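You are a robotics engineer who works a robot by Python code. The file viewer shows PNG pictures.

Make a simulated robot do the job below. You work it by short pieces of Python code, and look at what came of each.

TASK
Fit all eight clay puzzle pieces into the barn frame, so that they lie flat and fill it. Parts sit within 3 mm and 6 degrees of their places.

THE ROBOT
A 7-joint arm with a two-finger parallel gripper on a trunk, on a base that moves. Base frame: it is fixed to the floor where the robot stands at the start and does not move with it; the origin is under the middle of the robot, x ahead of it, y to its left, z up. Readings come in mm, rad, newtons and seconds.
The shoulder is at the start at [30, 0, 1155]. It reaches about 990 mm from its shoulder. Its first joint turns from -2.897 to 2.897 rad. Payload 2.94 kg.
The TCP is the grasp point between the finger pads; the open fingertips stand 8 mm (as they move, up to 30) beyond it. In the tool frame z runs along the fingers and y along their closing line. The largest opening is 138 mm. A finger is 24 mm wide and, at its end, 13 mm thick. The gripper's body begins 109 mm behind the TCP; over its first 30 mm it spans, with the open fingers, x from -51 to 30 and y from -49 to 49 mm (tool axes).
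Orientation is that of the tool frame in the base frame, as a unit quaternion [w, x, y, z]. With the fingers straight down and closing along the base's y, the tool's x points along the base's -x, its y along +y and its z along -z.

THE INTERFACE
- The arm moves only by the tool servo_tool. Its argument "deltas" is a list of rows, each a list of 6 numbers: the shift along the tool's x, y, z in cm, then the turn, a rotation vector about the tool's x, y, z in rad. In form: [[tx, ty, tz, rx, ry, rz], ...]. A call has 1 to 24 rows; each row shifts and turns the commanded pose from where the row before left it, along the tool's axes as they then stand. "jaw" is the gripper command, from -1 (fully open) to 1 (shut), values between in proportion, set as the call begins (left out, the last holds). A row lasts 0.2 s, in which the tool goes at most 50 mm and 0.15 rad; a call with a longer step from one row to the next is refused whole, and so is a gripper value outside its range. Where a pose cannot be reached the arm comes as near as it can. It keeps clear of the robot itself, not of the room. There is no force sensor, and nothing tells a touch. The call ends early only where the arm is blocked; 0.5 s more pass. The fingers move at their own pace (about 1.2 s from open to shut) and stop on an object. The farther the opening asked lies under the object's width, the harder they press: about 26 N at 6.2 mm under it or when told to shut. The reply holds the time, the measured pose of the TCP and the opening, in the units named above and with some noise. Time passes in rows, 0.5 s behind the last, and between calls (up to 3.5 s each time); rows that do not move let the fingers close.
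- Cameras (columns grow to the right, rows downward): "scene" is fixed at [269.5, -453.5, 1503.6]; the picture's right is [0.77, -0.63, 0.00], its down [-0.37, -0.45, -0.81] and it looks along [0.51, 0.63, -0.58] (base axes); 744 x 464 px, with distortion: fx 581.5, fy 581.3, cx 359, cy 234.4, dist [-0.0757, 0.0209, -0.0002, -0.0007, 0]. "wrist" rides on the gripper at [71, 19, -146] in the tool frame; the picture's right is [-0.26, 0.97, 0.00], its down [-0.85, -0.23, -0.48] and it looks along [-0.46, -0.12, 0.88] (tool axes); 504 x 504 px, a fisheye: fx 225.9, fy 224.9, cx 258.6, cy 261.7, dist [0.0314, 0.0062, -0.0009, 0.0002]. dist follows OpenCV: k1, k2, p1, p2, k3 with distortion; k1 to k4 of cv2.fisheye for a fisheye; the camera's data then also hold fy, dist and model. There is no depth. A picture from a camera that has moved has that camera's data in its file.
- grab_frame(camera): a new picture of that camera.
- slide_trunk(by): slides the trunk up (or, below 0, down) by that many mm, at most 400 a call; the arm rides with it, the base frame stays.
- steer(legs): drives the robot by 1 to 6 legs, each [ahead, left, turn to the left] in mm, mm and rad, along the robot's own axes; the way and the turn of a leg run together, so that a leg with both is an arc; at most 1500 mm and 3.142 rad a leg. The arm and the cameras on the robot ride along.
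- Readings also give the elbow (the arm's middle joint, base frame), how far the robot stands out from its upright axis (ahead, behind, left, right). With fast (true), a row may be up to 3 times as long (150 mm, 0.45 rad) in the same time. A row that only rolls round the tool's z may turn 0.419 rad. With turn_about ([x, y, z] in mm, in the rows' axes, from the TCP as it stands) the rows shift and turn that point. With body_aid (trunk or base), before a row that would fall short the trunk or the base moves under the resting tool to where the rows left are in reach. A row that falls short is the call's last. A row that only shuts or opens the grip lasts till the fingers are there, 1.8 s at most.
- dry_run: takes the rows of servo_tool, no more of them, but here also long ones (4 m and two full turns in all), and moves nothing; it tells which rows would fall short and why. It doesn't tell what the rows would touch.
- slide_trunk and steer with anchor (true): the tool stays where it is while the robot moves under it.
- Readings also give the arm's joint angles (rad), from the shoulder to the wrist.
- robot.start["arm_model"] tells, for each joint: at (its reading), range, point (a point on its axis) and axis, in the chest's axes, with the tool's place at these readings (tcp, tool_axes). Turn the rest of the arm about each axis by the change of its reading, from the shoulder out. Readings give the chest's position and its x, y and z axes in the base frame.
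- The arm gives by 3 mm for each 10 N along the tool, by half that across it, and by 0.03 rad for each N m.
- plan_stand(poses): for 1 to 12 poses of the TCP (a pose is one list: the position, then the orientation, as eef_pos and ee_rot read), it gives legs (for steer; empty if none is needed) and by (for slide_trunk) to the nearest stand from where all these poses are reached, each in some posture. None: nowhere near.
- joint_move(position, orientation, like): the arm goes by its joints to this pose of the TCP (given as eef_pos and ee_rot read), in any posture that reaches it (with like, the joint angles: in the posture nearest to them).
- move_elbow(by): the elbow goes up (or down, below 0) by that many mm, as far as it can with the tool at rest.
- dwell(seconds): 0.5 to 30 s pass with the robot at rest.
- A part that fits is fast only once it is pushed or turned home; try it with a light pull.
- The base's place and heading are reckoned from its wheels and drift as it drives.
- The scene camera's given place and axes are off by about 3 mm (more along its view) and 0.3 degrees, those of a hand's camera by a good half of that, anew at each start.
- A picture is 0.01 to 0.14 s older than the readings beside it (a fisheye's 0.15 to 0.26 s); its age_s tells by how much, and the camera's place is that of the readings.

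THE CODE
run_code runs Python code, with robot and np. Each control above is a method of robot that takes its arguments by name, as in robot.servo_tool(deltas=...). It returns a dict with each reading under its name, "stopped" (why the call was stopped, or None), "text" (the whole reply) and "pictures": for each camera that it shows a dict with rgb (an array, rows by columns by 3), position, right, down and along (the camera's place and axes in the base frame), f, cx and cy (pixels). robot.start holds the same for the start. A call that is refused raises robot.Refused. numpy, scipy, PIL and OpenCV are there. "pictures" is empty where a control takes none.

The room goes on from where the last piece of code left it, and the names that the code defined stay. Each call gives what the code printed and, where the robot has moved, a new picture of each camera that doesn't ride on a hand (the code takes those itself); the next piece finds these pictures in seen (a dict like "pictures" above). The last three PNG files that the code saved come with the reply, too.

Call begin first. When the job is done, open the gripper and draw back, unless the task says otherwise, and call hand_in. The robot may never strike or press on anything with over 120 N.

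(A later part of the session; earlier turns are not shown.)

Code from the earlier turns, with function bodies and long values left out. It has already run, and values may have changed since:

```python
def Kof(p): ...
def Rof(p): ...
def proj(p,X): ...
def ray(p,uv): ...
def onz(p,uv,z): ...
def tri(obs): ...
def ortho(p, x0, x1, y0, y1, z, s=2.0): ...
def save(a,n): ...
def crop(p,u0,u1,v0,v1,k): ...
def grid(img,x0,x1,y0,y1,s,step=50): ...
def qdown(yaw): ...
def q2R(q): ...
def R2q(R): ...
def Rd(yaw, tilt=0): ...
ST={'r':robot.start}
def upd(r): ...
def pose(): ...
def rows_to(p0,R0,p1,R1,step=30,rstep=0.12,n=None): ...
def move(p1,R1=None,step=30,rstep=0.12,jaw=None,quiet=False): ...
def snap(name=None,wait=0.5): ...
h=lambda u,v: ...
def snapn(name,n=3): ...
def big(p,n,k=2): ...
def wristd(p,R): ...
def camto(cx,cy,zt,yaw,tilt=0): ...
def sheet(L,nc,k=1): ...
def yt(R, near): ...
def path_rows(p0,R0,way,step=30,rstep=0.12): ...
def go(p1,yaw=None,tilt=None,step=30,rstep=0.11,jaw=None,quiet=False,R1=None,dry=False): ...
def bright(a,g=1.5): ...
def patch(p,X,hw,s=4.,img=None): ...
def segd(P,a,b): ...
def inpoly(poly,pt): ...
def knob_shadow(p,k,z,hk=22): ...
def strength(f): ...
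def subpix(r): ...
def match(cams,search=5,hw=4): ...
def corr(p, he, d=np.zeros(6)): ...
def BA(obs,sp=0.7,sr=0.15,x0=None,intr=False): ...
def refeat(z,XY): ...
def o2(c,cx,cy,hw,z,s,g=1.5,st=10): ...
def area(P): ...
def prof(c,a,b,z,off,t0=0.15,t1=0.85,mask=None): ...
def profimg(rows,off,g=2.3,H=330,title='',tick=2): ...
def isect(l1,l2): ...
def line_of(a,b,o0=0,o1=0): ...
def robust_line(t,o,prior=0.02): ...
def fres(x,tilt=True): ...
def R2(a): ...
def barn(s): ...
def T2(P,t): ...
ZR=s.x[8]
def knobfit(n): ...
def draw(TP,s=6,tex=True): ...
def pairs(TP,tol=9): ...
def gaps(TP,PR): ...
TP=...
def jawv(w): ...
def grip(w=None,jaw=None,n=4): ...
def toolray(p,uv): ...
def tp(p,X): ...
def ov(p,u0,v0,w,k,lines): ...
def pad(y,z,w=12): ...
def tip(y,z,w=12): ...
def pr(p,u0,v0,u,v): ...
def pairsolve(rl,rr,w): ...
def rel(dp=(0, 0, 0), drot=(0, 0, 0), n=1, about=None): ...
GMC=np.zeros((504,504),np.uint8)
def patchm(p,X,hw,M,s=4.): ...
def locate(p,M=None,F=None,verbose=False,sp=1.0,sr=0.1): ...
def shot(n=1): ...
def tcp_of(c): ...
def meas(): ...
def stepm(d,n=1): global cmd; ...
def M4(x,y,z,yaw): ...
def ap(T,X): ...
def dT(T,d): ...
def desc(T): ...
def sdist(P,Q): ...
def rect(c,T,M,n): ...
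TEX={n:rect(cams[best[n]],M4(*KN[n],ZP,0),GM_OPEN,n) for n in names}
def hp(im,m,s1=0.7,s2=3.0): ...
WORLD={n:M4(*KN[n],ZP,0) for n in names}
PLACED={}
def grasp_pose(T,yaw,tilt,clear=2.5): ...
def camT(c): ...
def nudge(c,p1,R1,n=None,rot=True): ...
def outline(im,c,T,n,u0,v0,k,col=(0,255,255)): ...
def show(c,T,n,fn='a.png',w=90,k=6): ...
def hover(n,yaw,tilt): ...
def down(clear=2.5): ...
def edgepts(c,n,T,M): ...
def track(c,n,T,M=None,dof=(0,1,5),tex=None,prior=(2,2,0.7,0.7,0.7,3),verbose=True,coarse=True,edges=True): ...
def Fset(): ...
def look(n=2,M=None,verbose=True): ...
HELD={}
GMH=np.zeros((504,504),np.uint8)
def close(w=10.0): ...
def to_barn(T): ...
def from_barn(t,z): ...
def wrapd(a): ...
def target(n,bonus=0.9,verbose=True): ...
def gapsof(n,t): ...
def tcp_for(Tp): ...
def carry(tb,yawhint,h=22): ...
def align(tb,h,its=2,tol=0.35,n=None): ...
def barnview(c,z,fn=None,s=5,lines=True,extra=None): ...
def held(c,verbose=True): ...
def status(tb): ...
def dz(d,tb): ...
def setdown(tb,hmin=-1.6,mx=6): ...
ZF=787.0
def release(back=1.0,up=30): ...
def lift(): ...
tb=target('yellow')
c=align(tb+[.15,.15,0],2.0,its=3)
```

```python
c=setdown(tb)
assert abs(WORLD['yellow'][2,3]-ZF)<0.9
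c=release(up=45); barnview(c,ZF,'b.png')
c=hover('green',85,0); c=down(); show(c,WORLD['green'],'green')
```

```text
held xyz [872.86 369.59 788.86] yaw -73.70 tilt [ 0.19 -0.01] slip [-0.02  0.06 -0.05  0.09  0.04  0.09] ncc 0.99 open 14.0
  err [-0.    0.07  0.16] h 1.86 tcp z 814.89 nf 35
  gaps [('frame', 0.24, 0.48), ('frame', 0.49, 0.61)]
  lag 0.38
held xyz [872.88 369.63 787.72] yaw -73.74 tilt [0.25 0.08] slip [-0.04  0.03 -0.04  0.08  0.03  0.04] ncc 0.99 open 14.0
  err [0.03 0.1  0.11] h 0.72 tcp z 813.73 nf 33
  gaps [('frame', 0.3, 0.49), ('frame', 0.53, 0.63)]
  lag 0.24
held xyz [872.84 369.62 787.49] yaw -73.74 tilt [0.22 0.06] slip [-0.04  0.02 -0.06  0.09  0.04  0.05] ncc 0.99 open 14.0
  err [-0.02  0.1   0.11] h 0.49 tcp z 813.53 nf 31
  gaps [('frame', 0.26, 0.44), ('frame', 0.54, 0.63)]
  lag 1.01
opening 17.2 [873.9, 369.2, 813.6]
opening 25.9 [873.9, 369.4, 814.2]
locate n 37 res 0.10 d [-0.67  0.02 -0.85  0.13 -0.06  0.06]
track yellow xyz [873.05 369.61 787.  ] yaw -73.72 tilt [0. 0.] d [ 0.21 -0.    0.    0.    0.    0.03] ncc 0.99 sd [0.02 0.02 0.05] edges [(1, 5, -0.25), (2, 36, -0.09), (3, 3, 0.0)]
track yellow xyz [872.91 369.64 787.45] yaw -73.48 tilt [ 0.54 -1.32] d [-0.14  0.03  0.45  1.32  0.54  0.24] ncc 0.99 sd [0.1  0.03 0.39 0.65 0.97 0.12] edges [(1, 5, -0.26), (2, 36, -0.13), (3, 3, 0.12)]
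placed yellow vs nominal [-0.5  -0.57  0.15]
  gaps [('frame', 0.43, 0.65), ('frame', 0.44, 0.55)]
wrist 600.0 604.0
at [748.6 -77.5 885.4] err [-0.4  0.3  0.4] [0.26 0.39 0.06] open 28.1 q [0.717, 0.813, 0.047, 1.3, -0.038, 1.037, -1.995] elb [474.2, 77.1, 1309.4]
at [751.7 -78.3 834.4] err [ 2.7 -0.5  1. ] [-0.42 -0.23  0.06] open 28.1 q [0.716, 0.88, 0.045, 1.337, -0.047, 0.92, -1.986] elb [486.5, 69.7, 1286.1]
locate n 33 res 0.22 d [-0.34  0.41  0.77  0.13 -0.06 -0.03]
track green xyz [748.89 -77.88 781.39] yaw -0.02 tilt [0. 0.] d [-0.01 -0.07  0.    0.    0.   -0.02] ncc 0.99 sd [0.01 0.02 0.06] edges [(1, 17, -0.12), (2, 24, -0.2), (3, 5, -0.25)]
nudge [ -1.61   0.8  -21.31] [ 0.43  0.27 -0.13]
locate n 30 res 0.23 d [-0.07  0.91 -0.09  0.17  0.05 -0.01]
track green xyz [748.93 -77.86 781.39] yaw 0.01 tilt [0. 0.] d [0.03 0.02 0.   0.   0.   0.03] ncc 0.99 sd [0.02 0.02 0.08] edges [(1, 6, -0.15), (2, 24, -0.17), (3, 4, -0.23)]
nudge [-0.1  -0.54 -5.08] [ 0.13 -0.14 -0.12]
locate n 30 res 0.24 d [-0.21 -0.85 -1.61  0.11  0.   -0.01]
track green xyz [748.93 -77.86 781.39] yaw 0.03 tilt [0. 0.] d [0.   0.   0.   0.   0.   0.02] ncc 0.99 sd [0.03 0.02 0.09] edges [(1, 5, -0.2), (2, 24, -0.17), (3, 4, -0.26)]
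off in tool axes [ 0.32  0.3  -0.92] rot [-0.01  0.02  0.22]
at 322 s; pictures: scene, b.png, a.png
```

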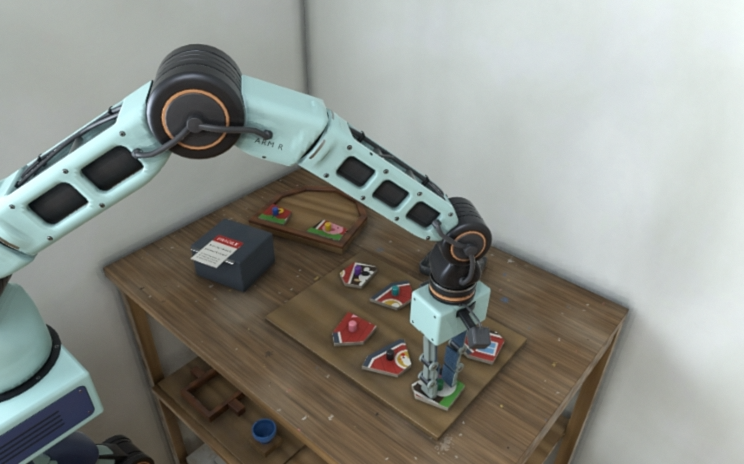

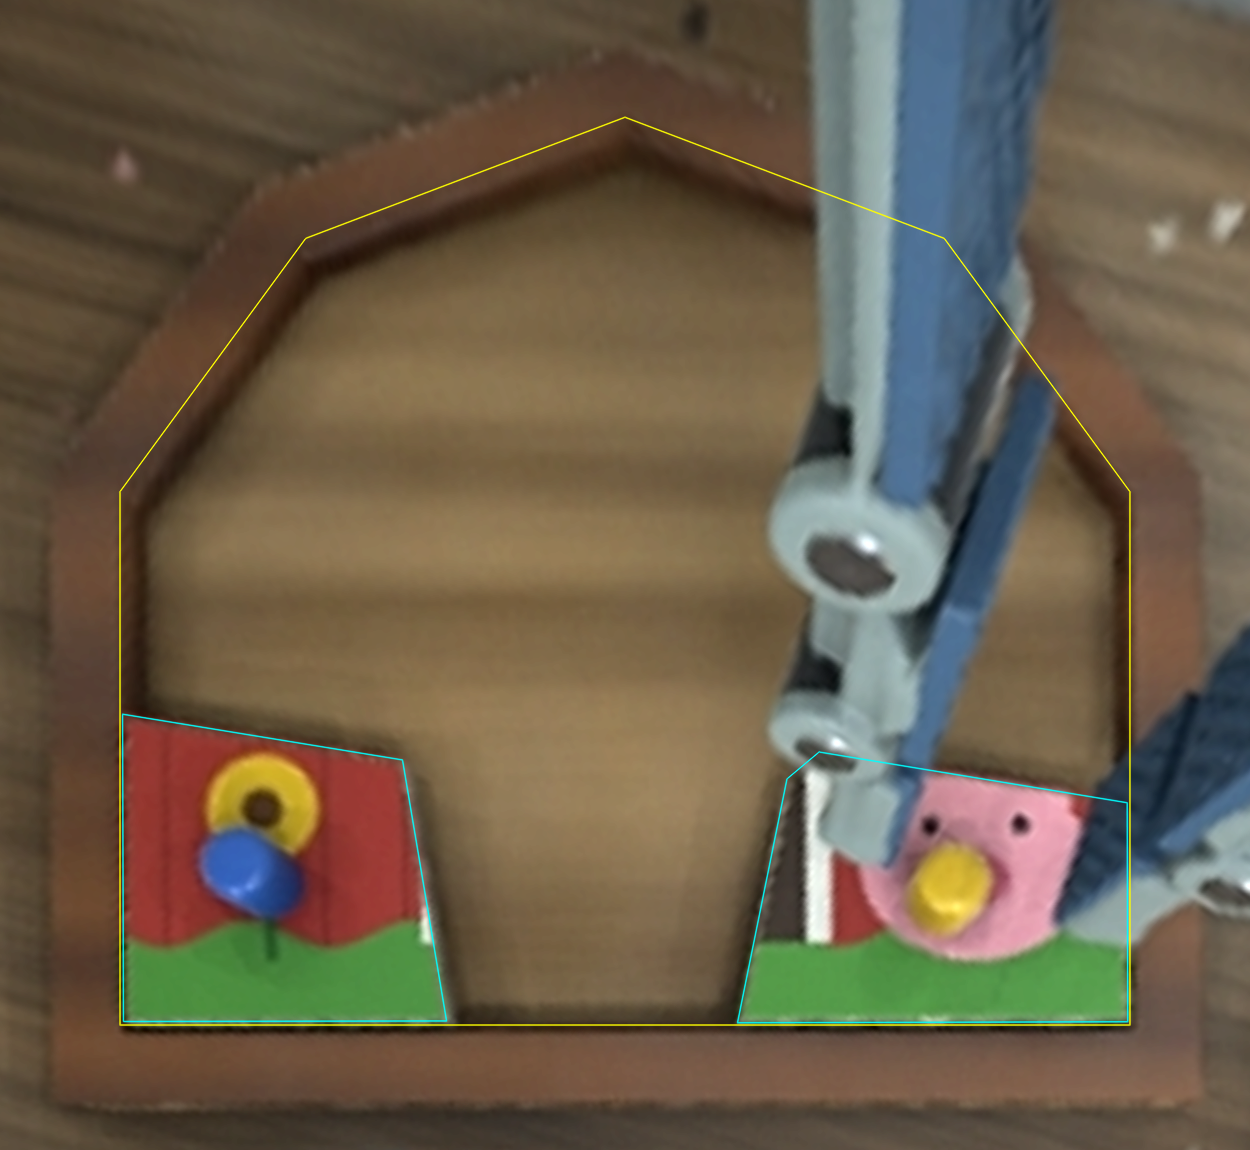

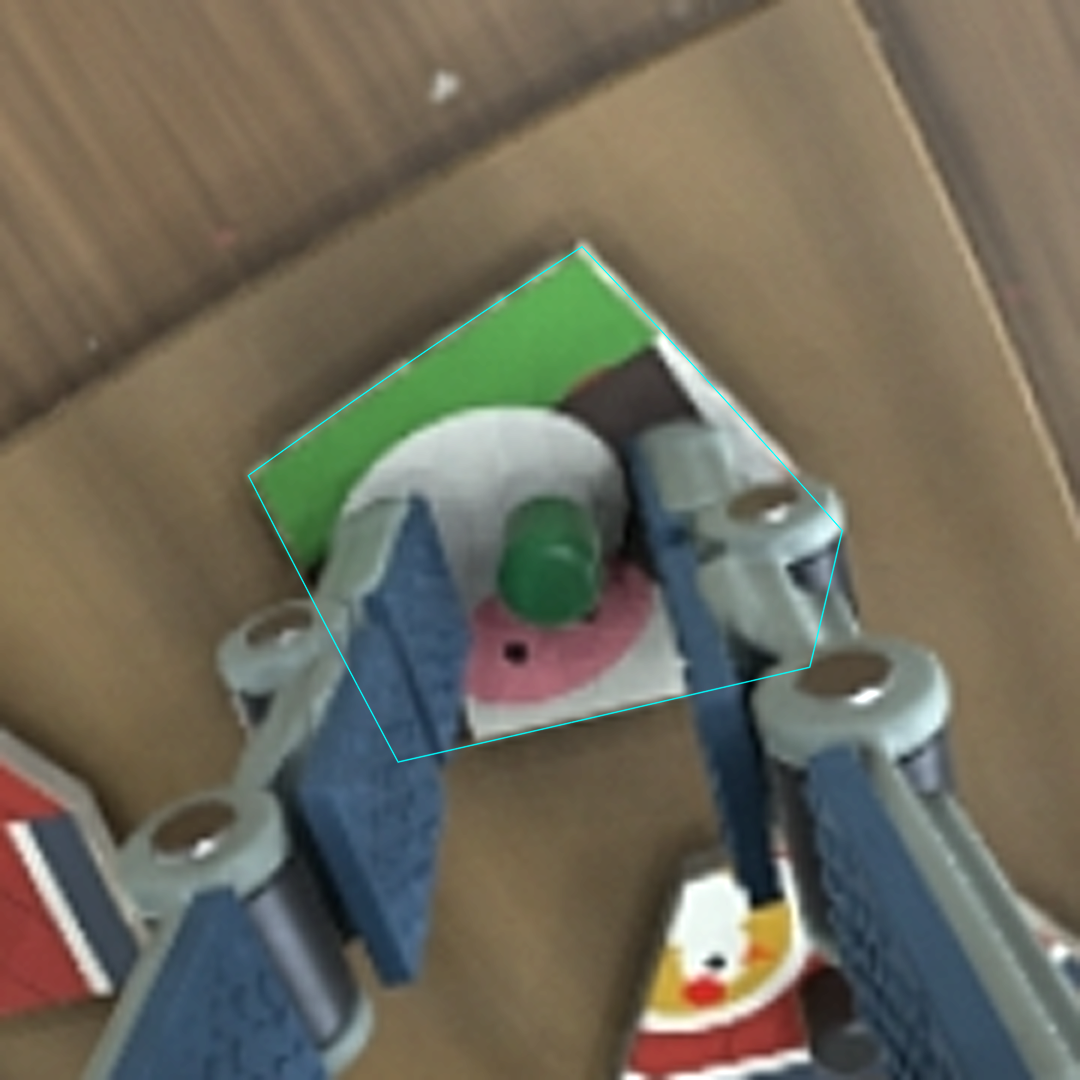

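```python
def recheck(c,M=None,update=True,maxd=150):
    M=GMH if M is None else M
    for n in PLACED:
        T0=from_barn(PLACED[n],ZF); im,m=rect(c,T0,M,n)
        if m.sum()<0.55*TEX[n][1].sum() or np.linalg.norm(T0[:2,3]-c['position'][:2])>maxd: continue
        T=track(c,n,T0,M=M,verbose=False); t=to_barn(T); t[2]=TP[n][2]+wrapd(t[2]-TP[n][2]); print('  recheck',n,(t-PLACED[n]).round(2),'ncc %.2f'%ST['ncc'])
        if update and ST['ncc']>0.9 and np.abs(t-PLACED[n]).max()<1: PLACED[n]=(t+PLACED[n])/2
c=close(); c=lift()
tb=target('green'); c=carry(tb+[3,0,0],6,h=30); recheck(c); tb=target('green'); c=align(tb+[3,0,0],10.5,its=3); barnview(c,ZF,'a.png',extra=[('green',tb)])
```

```text
opening 16.6 [747.8, -79.1, 808.3]
opening 14.1 [747.7, -79.1, 808.2]
locate n 29 res 0.26 d [-1.11  0.34  0.18  0.24  0.01  0.01]
track green xyz [748.83 -77.89 781.39] yaw 0.07 tilt [0. 0.] d [-0.09 -0.04  0.    0.    0.    0.04] ncc 0.99 sd [0.02 0.02 0.07] edges [(1, 14, 0.71), (2, 24, -0.21), (3, 5, -0.22)]
track green xyz [748.8  -78.01 781.63] yaw 0.09 tilt [0.19 0.82] d [-0.03 -0.12  0.24 -0.82  0.19  0.02] ncc 0.99 sd [0.03 0.05 0.25 0.46 0.33 0.08] edges [(1, 14, 0.69), (2, 24, -0.22), (3, 6, -0.27)]
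knob in tool [-0.3  -0.47 16.1 ]
locate n 29 res 0.22 d [-0.54  0.06  0.58  0.18 -0.04  0.13]
held xyz [749.87 -78.41 801.33] yaw 0.07 tilt [-0.02 -0.22] slip [-0.    0.    0.06  0.18 -0.    0.01] ncc 1.00 open 14.1
target green [  32.38    7.58 -103.15] vs nominal [-0.68 -0.06  0.08]
  gaps [('yellow', 1.36, 1.87), ('blue', 1.56, 1.32), ('frame', 0.43, 0.83)]
tcp [852.7 438.5 843. ] (np.float64(6.267687551750339), np.float64(-0.20833883830799704)) wrist 657.0 661.0
at [853.2 437.7 892.9] err [ 0.5 -0.8  2.9] [ 0.01  0.02 -0.31] open 14.1 q [-0.267, 0.984, -0.209, 0.963, 0.185, 1.213, 0.136] elb [523.3, 351.5, 1256.2]
at [851.8 437.2 841.4] err [-0.9 -1.3 -1.6] [0.12 0.03 0.38] open 14.1 q [-0.264, 1.045, -0.195, 0.997, 0.188, 1.121, 0.122] elb [533.0, 353.7, 1238.3]
locate n 33 res 0.11 d [ 0.03 -0.09 -0.68  0.04 -0.05  0.03]
held xyz [852.39 438.02 815.07] yaw -77.99 tilt [ 0.16 -0.15] slip [ 0.01  0.01  0.03  0.12 -0.08  0.07] ncc 1.00 open 14.1
  recheck blue [ 0.02 -0.05 -0.03] ncc 0.97
  recheck yellow [ 0.02 -0.32  0.07] ncc 0.93
target green [  32.36    7.51 -103.2 ] vs nominal [-0.71 -0.13  0.03]
  gaps [('yellow', 1.41, 1.99), ('blue', 1.61, 1.34), ('frame', 0.43, 0.77)]
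nudge [  0.55   0.03 -17.57] [-0.15 -0.16 -0.46]
held xyz [853.32 437.46 797.28] yaw -78.47 tilt [ 0.26 -0.15] slip [-0.    0.01  0.05  0.14 -0.02  0.1 ] ncc 1.00 open 14.1
  err [ 0.07 -0.6  -0.01] h 10.28 nf 29 res 0.11
  gaps [('yellow', 1.46, 2.06), ('blue', 2.72, 2.44), ('frame', 3.51, 3.84)]
nudge [-0.43  0.59  0.22] [-0.15 -0.26  0.01]
held xyz [852.69 437.99 798.13] yaw -78.47 tilt [-0.16  0.15] slip [-0.    0.01  0.07  0.17 -0.06  0.1 ] ncc 1.00 open 14.1
  err [-0.28  0.13 -0.02] h 11.13 nf 30 res 0.10
  gaps [('yellow', 2.1, 2.7), ('blue', 1.94, 1.65), ('frame', 3.15, 3.48)]
at 341 s; pictures: scene, a.png
```

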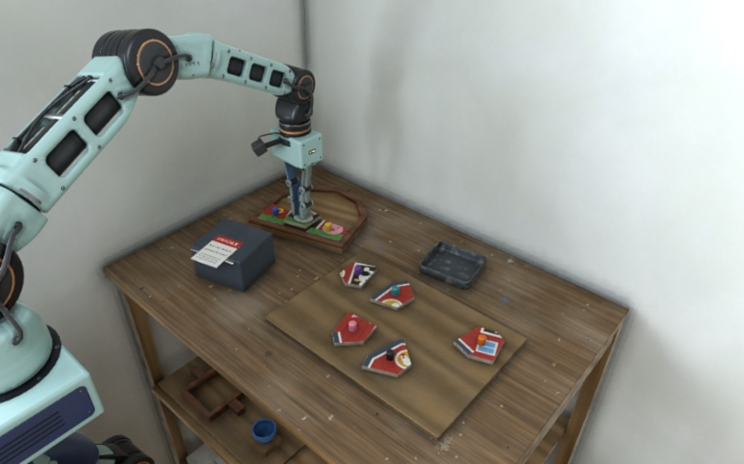

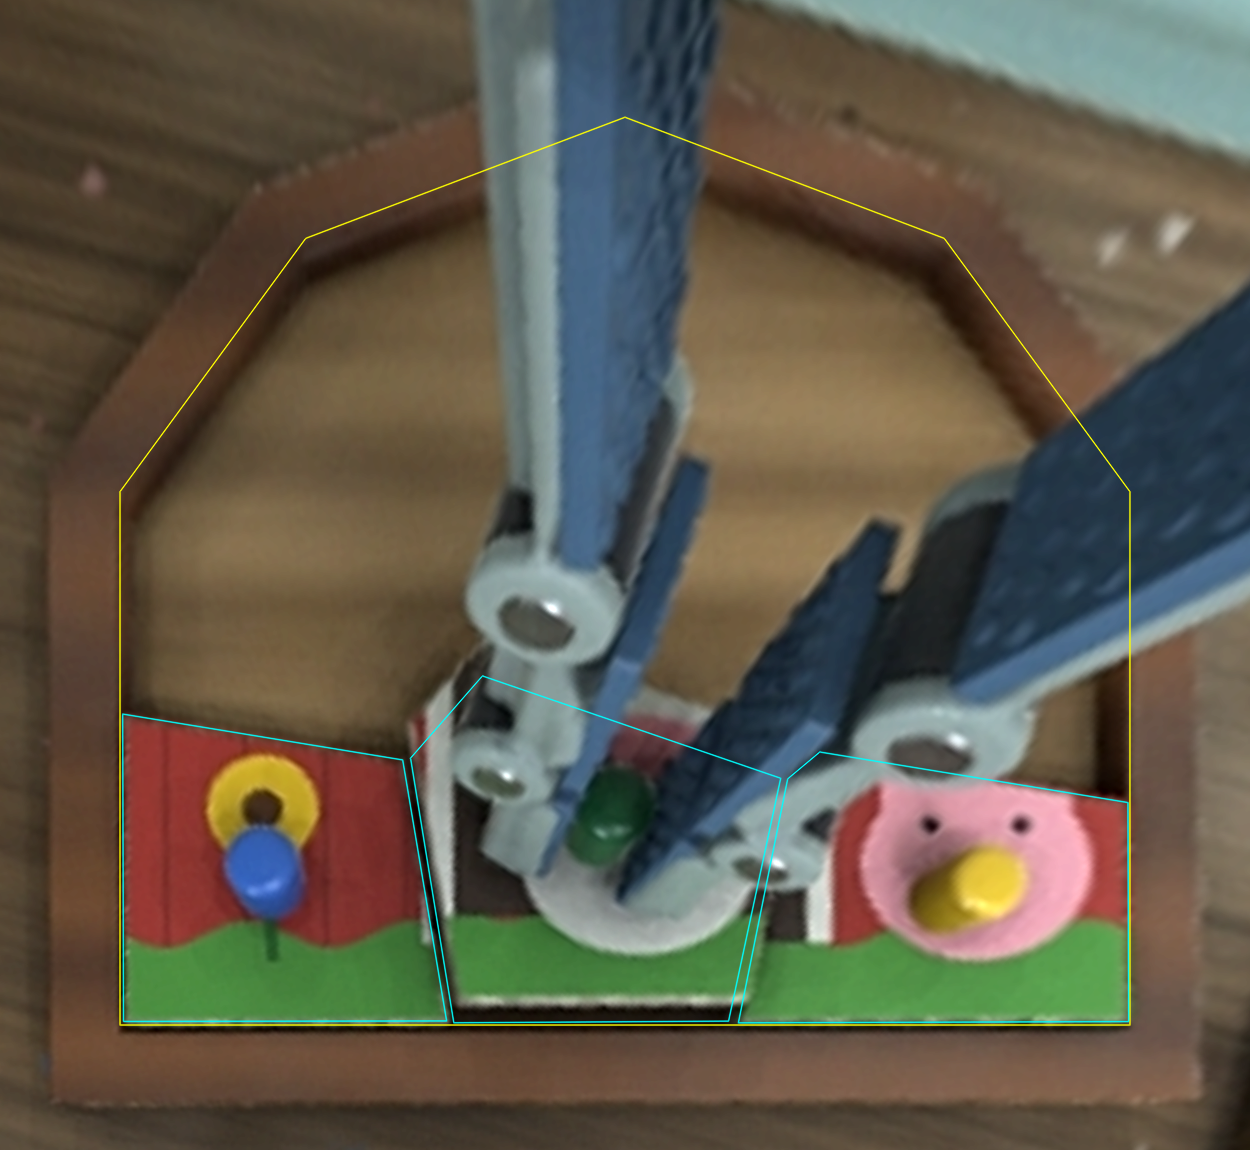

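```python
def lower(tb,to=2.2,steps=(3,2,2,2,2)):
    n=HELD['n']; h0=WORLD[n][2,3]-ZF; k=0; s0=HELD['slip'].copy()
    for s in steps:
        s=min(s,round(h0-k-to))
        if s<1: break
        c=dz(-s,tb); k+=s; lag=WORLD[n][2,3]-ZF-(h0-k)
        if lag>1.1 or np.abs(HELD['slip']-s0).max()>0.7: print('CONTACT? lag',lag); return False
    return True
ok=lower(tb)
assert ok
c=align(tb+[.15,0,0],2.0,its=3)
```

```text
held xyz [852.68 437.96 794.76] yaw -78.47 tilt [-0.1   0.17] slip [ 0.    0.01  0.04  0.14 -0.02  0.09] ncc 1.00 open 14.1
  err [ 2.7   0.12 -0.02] h 7.76 tcp z 820.82 nf 30
  gaps [('yellow', 2.08, 2.68), ('blue', 1.95, 1.67), ('frame', 3.13, 3.46)]
held xyz [852.69 437.93 793.03] yaw -78.47 tilt [-0.08  0.2 ] slip [-0.    0.01  0.06  0.1  -0.01  0.09] ncc 1.00 open 14.1
  err [ 2.7   0.09 -0.01] h 6.03 tcp z 819.07 nf 29
  gaps [('yellow', 2.05, 2.65), ('blue', 1.98, 1.7), ('frame', 3.13, 3.46)]
held xyz [852.67 437.98 790.86] yaw -78.47 tilt [-0.11  0.19] slip [ 0.    0.01  0.05  0.12 -0.01  0.1 ] ncc 1.00 open 14.1
  err [ 2.7   0.14 -0.01] h 3.86 tcp z 816.91 nf 30
  gaps [('yellow', 2.1, 2.7), ('blue', 1.93, 1.65), ('frame', 3.13, 3.47)]
held xyz [852.69 437.94 788.96] yaw -78.46 tilt [-0.17  0.19] slip [ 0.01  0.01  0.03  0.12 -0.08  0.1 ] ncc 1.00 open 14.1
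  err [ 2.7   0.1  -0.01] h 1.96 tcp z 815.03 nf 28
  gaps [('yellow', 2.06, 2.66), ('blue', 1.97, 1.69), ('frame', 3.13, 3.47)]
nudge [-2.2  -1.24  0.04] [0.19 0.17 0.01]
held xyz [850.7  437.05 788.75] yaw -78.49 tilt [-0.13  0.15] slip [ 0.01  0.01  0.04  0.16 -0.06  0.09] ncc 1.00 open 14.1
  err [ 0.37  0.12 -0.03] h 1.75 nf 28 res 0.10
  gaps [('yellow', 1.62, 2.23), ('blue', 1.59, 1.3), ('frame', 0.96, 1.27)]
nudge [-0.22 -0.33  0.25] [0.15 0.13 0.03]
held xyz [850.15 437.   788.97] yaw -78.50 tilt [ 0.24 -0.14] slip [ 0.01  0.02  0.02  0.13 -0.07  0.07] ncc 1.00 open 14.1
  err [-0.16  0.3  -0.04] h 1.97 nf 28 res 0.10
  gaps [('yellow', 1.68, 2.31), ('blue', 1.33, 1.02), ('frame', 0.44, 0.74)]
at 351 s; pictures: scene
```

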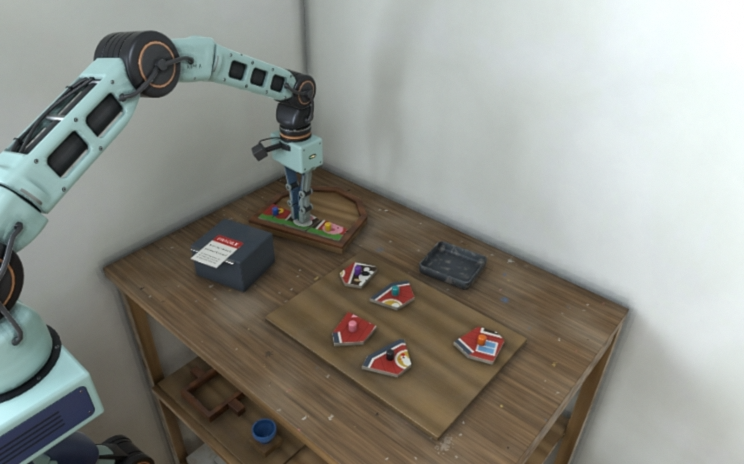

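```python
c=setdown(tb)
assert abs(WORLD['green'][2,3]-ZF)<0.9
c=release(up=45); recheck(c,GMC); barnview(c,ZF,'b.png',lines=False)
c=hover('pink',-143,12); c=down(2.2); show(c,WORLD['pink'],'pink')
```

```text
held xyz [850.2  436.99 788.11] yaw -78.50 tilt [ 0.21 -0.14] slip [ 0.03  0.01 -0.02  0.14 -0.09  0.06] ncc 1.00 open 14.1
  err [ 0.04  0.28 -0.04] h 1.11 tcp z 814.23 nf 29
  gaps [('yellow', 1.67, 2.29), ('blue', 1.37, 1.06), ('frame', 0.49, 0.79)]
  lag 0.14
held xyz [850.21 436.99 787.33] yaw -78.52 tilt [ 0.14 -0.09] slip [ 0.02  0.01 -0.01  0.1  -0.14  0.05] ncc 1.00 open 14.1
  err [ 0.05  0.27 -0.06] h 0.33 tcp z 813.44 nf 28
  gaps [('yellow', 1.66, 2.3), ('blue', 1.38, 1.06), ('frame', 0.51, 0.79)]
  lag 0.36
held xyz [850.2  436.98 787.34] yaw -78.50 tilt [ 0.11 -0.09] slip [ 0.01  0.01  0.01  0.09 -0.16  0.06] ncc 1.00 open 14.1
  err [ 0.04  0.26 -0.05] h 0.34 tcp z 813.43 nf 28
  gaps [('yellow', 1.65, 2.28), ('blue', 1.38, 1.07), ('frame', 0.49, 0.79)]
  lag 1.37
opening 17.2 [849.5, 437.7, 814.5]
opening 26.1 [849.8, 437.6, 814.4]
locate n 35 res 0.12 d [ 0.29 -0.41 -0.23  0.12 -0.    0.03]
track green xyz [850.21 436.84 787.  ] yaw -78.64 tilt [0. 0.] d [ 0.   -0.14  0.    0.    0.   -0.13] ncc 0.99 sd [0.02 0.01 0.06] edges [(1, 11, 0.4), (2, 24, -0.03), (3, 5, -0.43)]
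track green xyz [850.08 436.88 787.67] yaw -78.54 tilt [-0.15 -0.84] d [-0.12  0.04  0.67  0.84 -0.15  0.09] ncc 0.99 sd [0.05 0.02 0.32 0.42 0.75 0.07] edges [(1, 11, 0.35), (2, 24, -0.06), (3, 5, -0.42)]
placed green vs nominal [-0.73  0.01 -0.15]
  gaps [('yellow', 1.46, 2.2), ('blue', 1.56, 1.12), ('frame', 0.49, 0.67)]
  recheck blue [-0.03 -0.07 -0.05] ncc 0.96
  recheck yellow [-0.06 -0.08  0.02] ncc 0.98
wrist 548.0 552.0
at [730.  111.4 885.2] err [0.4 0.6 0.2] [ 0.04 -0.13 -0.2 ] open 27.7 q [-0.276, 0.887, -0.904, 1.566, 0.545, 1.138, 1.927] elb [510.9, 323.9, 1295.9]
at [728.  110.2 834.7] err [-1.6 -0.6 -0.6] [ 0.12  0.03 -0.07] open 27.7 q [-0.25, 0.958, -0.85, 1.588, 0.59, 1.047, 1.911] elb [526.7, 323.2, 1274.5]
locate n 38 res 0.14 d [-0.96 -0.82 -0.09 -0.03  0.09 -0.07]
track pink xyz [726.68 108.6  781.39] yaw -0.07 tilt [0. 0.] d [ 0.08  0.14  0.    0.    0.   -0.07] ncc 0.87 sd [0.07 0.05 0.09] edges [(2, 6, -0.23), (3, 22, -0.11), (4, 21, -0.19)]
nudge [  2.13   0.53 -21.15] [-0.06  0.11  0.02]
locate n 34 res 0.15 d [ 0.25 -0.26 -0.61 -0.08 -0.02 -0.04]
track pink xyz [726.8  108.8  781.39] yaw -0.02 tilt [0. 0.] d [0.12 0.2  0.   0.   0.   0.05] ncc 0.70 sd [0.13 0.1  0.1 ] edges [(2, 6, -0.56), (3, 23, -0.26), (4, 13, -0.2)]
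nudge [-0.09  0.82 -5.36] [-0.03  0.07  0.02]
locate n 29 res 0.16 d [-0.31  0.41  0.35 -0.05 -0.04  0.02]
track pink xyz [726.79 108.92 781.39] yaw -0.21 tilt [0. 0.] d [-0.01  0.12  0.    0.    0.   -0.2 ] ncc 0.74 sd [0.13 0.1  0.11] edges [(2, 3, -0.66), (3, 23, -0.16), (4, 11, -0.3)]
off in tool axes [ 0.25  0.34 -1.26] rot [-0.02  0.21  0.02]
at 374 s; pictures: scene, b.png, a.png
```

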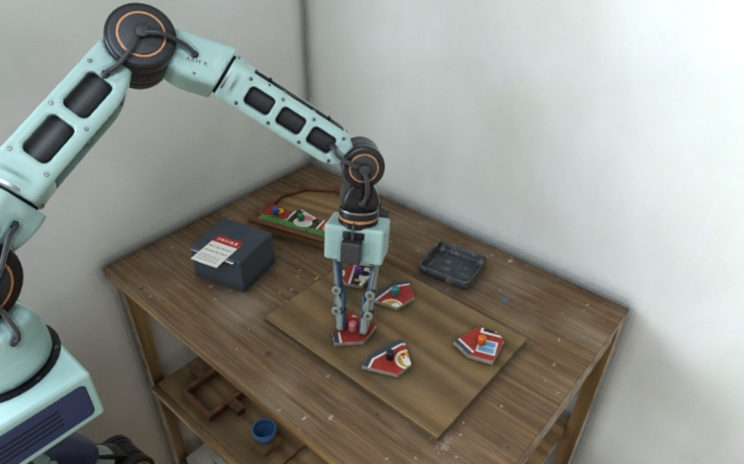

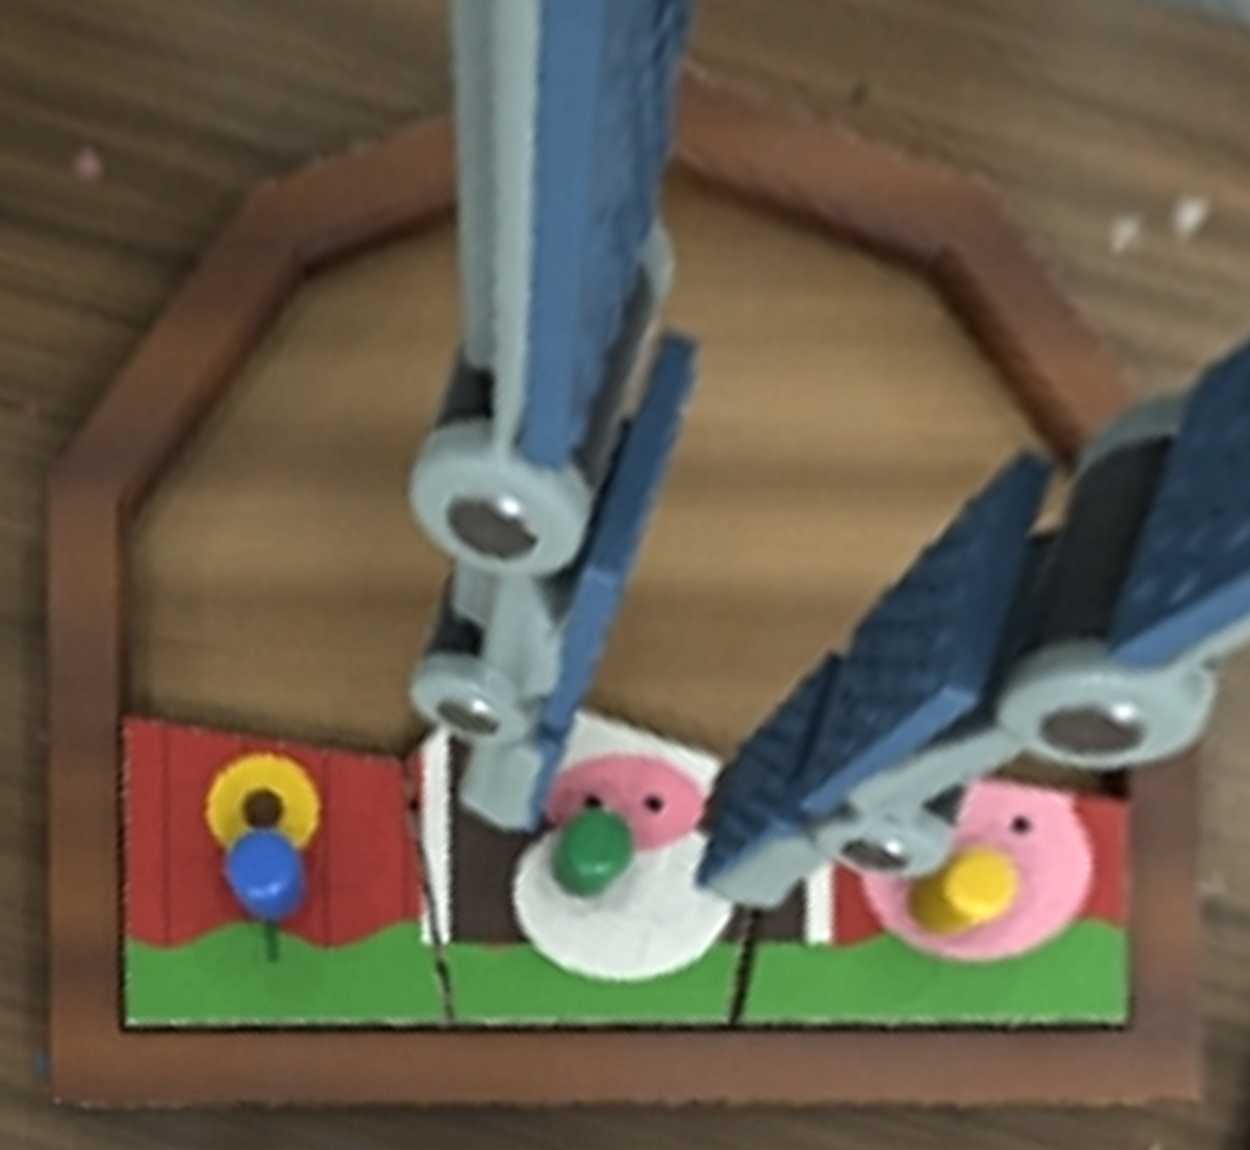

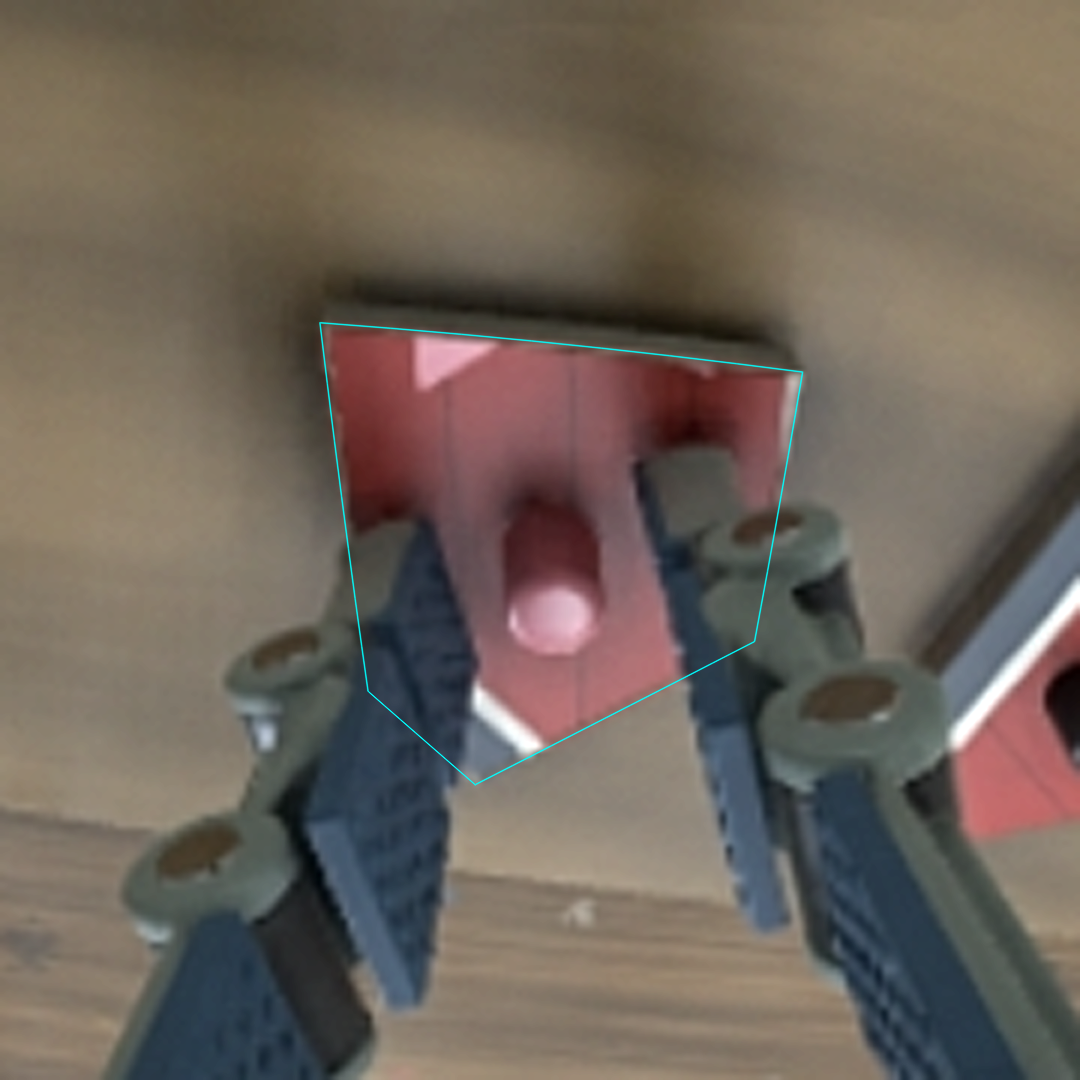

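```python
rel((0,0,-1)); c=close()
t,R=tcp_of(c); print('knob in tool',(R.T@(WORLD['pink'][:3,3]+[0,0,10]-t)).round(2))
rel((0,0,4),n=2); rel((0,0,16),n=3); c=look(M=GMH); T=held(c); show(c,T,'pink','b.png')
assert 12.5<ST['r']['opening']<15.5 and np.abs(HELD['slip']).max()<1.5
tb=target('pink'); c=carry(tb+[.8,2,0],38,h=30); recheck(c); show(c,WORLD['pink'],'pink')
track(c,'pink',WORLD['pink'],M=GMH); track(c,'pink',WORLD['pink'],M=GMH,dof=range(6))
```

```text
opening 17.0 [730.9, 111.6, 810.9]
opening 13.9 [731.0, 111.6, 810.6]
locate n 29 res 0.12 d [-0.36 -1.07  0.62 -0.02  0.01  0.05]
track pink xyz [727.08 108.68 781.39] yaw -0.54 tilt [0. 0.] d [ 0.3  -0.24  0.    0.    0.   -0.33] ncc 0.71 sd [0.13 0.1  0.1 ] edges [(2, 6, -0.52), (3, 22, -0.18), (4, 15, -0.23)]
track pink xyz [726.69 108.46 780.49] yaw -0.44 tilt [0.01 0.2 ] d [-0.4  -0.21 -0.9  -0.2   0.01  0.1 ] ncc 0.71 sd [0.25 0.17 0.49 0.5  0.61 0.2 ] edges [(2, 7, -0.47), (3, 21, -0.17), (4, 15, -0.08)]
knob in tool [-0.62  0.03 18.38]
locate n 38 res 0.16 d [ 0.25 -0.37 -0.51  0.01 -0.08  0.06]
held xyz [726.61 108.19 799.41] yaw -0.52 tilt [-0.08 -0.12] slip [-0.04 -0.01 -0.12  0.02 -0.13  0.01] ncc 0.99 open 13.9
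target pink [  82.07  -72.69 -203.4 ] vs nominal [-0.1  -0.52  0.07]
  gaps [('yellow', 1.53, 1.34), ('frame', 0.91, 0.88), ('frame', 0.59, 0.55)]
tcp [925.4 384.  844.9] (np.float64(38.91396114127223), np.float64(12.235345670654315)) wrist 660.0 663.0
at [925.3 383.  889.1] err [-0.1 -1.  -0.9] [ 0.01 -0.22  0.21] open 13.9 q [-0.016, 0.995, 0.026, 0.953, 0.094, 1.005, -0.541] elb [547.4, 285.3, 1252.9]
at [924.7 383.2 844.4] err [-0.7 -0.8 -0.5] [-0.05 -0.    0.11] open 13.9 q [-0.016, 1.051, 0.028, 0.976, 0.096, 0.927, -0.548] elb [554.9, 285.3, 1236.0]
locate n 22 res 0.12 d [ 0.22 -0.23 -0.82 -0.03 -0.03 -0.01]
held xyz [929.28 386.69 817.35] yaw -178.43 tilt [-0.29  0.09] slip [ 0.48  0.09  0.03 -0.02 -0.04  0.21] ncc 0.77 open 13.9
  recheck yellow [0.05 0.24 0.05] ncc 0.99
  recheck green [-0.04  0.22  0.01] ncc 0.99
track pink xyz [928.9  386.63 817.35] yaw -178.74 tilt [-0.29  0.09] d [-0.38 -0.06  0.    0.    0.   -0.32] ncc 0.95 sd [0.06 0.05 0.1 ] edges [(2, 4, -0.64), (3, 21, -0.14), (4, 15, -0.34)]
track pink xyz [929.31 386.89 816.45] yaw -178.59 tilt [-0.45 -0.16] d [ 0.03  0.2  -0.9   0.25 -0.16 -0.16] ncc 0.95 sd [0.15 0.13 0.37 0.48 0.56 0.2 ] edges [(2, 7, -0.84), (3, 21, -0.14), (4, 14, -0.19)]
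at 393 s; pictures: scene, b.png, a.png
```

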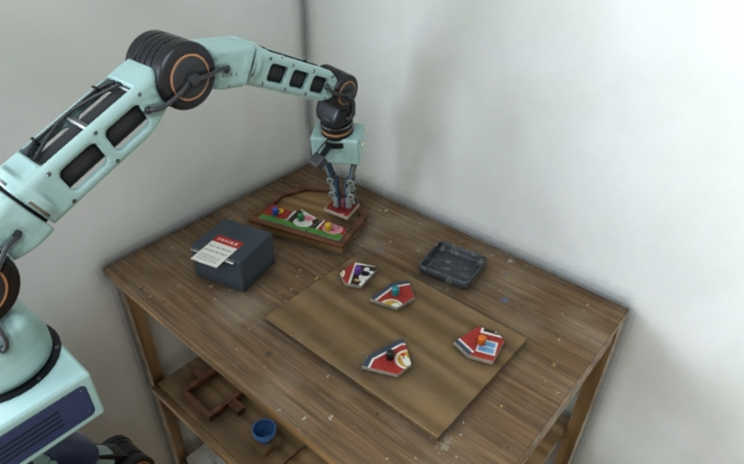

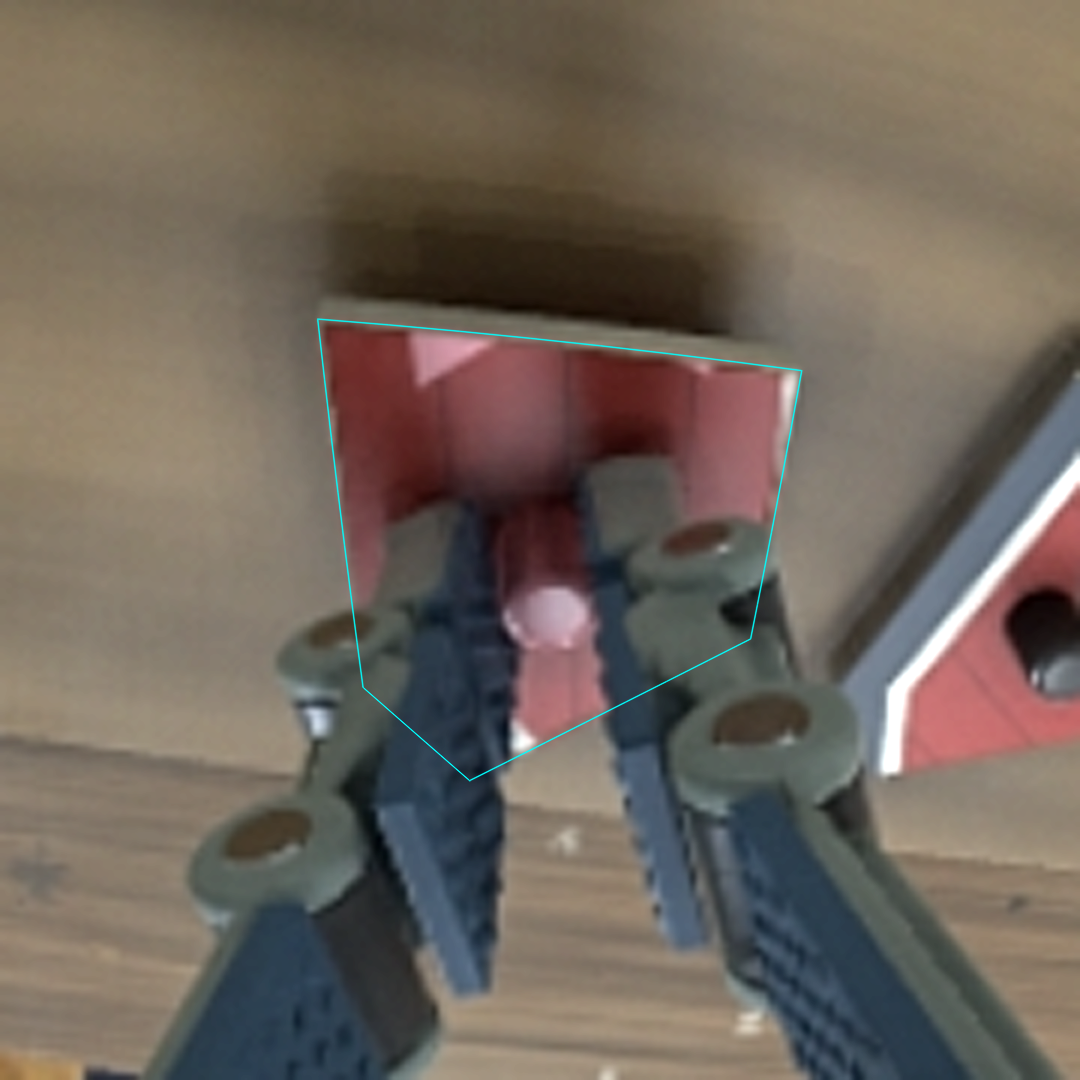

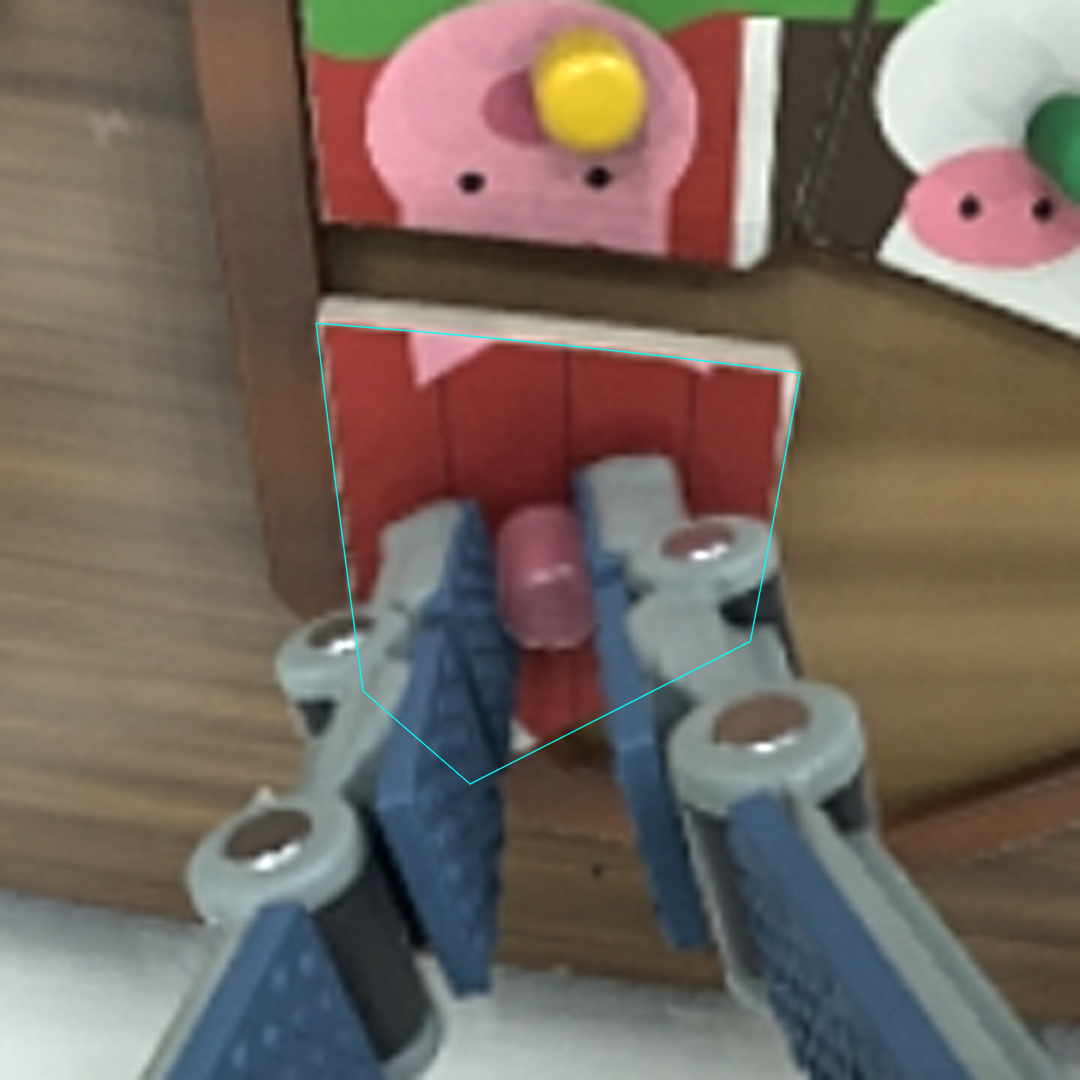

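```python
def reanchor(c):
    n=HELD['n']; T=track(c,n,camT(c)@HELD['CT0'],M=GMH)
    assert ST['ncc']>0.8
    HELD.update(CT=np.linalg.inv(camT(c))@T,tex=rect(c,T,GMH,n),c0=c); HELD['CT0']=HELD['CT'].copy(); HELD['slip']=np.zeros(6); WORLD[n]=T
reanchor(c); tb=target('pink')
c=align(tb+[.6,2,0],10.5,its=3,tol=0.45)
ok=lower(tb); assert ok
barnview(ST['c'],ZF+1,'a.png',extra=[('pink',to_barn(WORLD['pink']))])
```

```text
track pink xyz [928.91 386.64 817.32] yaw -178.73 tilt [-0.25  0.07] d [ 0.11  0.04  0.    0.    0.   -0.09] ncc 0.95 sd [0.06 0.05 0.1 ] edges [(2, 4, -0.64), (3, 21, -0.14), (4, 15, -0.33)]
target pink [  82.08  -72.68 -203.4 ] vs nominal [-0.09 -0.51  0.08]
  gaps [('yellow', 1.52, 1.34), ('frame', 0.92, 0.89), ('frame', 0.6, 0.56)]
nudge [ -0.08   0.11 -19.81] [0.07 0.25 0.08]
held xyz [928.77 387.45 797.27] yaw -178.69 tilt [ 0.14 -0.28] slip [ 0.04  0.03 -0.09  0.01 -0.02  0.03] ncc 0.99 open 13.9
  err [ 0.33  0.57 -0.04] h 10.27 nf 16 res 0.12
  gaps [('yellow', 2.01, 1.88), ('frame', 2.44, 2.4), ('frame', 3.2, 3.12)]
nudge [-0.13 -0.53  0.23] [-0.28 -0.14  0.04]
held xyz [928.17 386.39 797.11] yaw -178.69 tilt [0.04 0.42] slip [ 0.03  0.02 -0.01  0.01 -0.06  0.03] ncc 0.99 open 13.9
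  err [-0.66 -0.14 -0.04] h 10.11 nf 16 res 0.13
  gaps [('yellow', 1.14, 1.01), ('frame', 2.45, 2.41), ('frame', 2.49, 2.41)]
nudge [0.52 0.19 0.37] [ 0.42 -0.04  0.04]
held xyz [929.48 386.84 797.87] yaw -178.68 tilt [ 0.14 -0.26] slip [ 0.    0.02 -0.05  0.   -0.02  0.03] ncc 0.99 open 13.9
  err [ 0.72 -0.27 -0.03] h 10.87 nf 16 res 0.14
  gaps [('yellow', 2.53, 2.39), ('frame', 1.53, 1.49), ('frame', 2.35, 2.28)]
held xyz [929.56 386.78 795.1 ] yaw -178.69 tilt [ 0.2  -0.23] slip [ 0.01 -0.   -0.04 -0.03  0.02  0.04] ncc 0.99 open 13.9
  err [ 1.37  1.63 -0.04] h 8.10 tcp z 822.98 nf 16
  gaps [('yellow', 2.6, 2.46), ('frame', 1.42, 1.38), ('frame', 2.25, 2.18)]
held xyz [929.57 386.82 792.84] yaw -178.67 tilt [ 0.19 -0.2 ] slip [-0.    0.01 -0.03 -0.04 -0.01  0.05] ncc 0.99 open 13.9
  err [ 1.4   1.67 -0.02] h 5.84 tcp z 820.71 nf 16
  gaps [('yellow', 2.62, 2.47), ('frame', 1.44, 1.4), ('frame', 2.28, 2.23)]
held xyz [929.17 387.06 790.92] yaw -178.65 tilt [ 0.23 -0.24] slip [ 0.    0.01 -0.04  0.    0.03  0.07] ncc 0.99 open 13.9
  err [ 1.14  2.05 -0.  ] h 3.92 tcp z 818.80 nf 16
  gaps [('yellow', 2.32, 2.14), ('frame', 1.9, 1.87), ('frame', 2.65, 2.61)]
held xyz [929.23 387.08 788.72] yaw -178.67 tilt [ 0.24 -0.31] slip [ 0.02  0.01 -0.05  0.06  0.05  0.05] ncc 0.99 open 13.9
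  err [ 1.2   2.04 -0.02] h 1.72 tcp z 816.61 nf 16
  gaps [('yellow', 2.36, 2.21), ('frame', 1.86, 1.82), ('frame', 2.66, 2.6)]
at 405 s; pictures: scene, a.png
```

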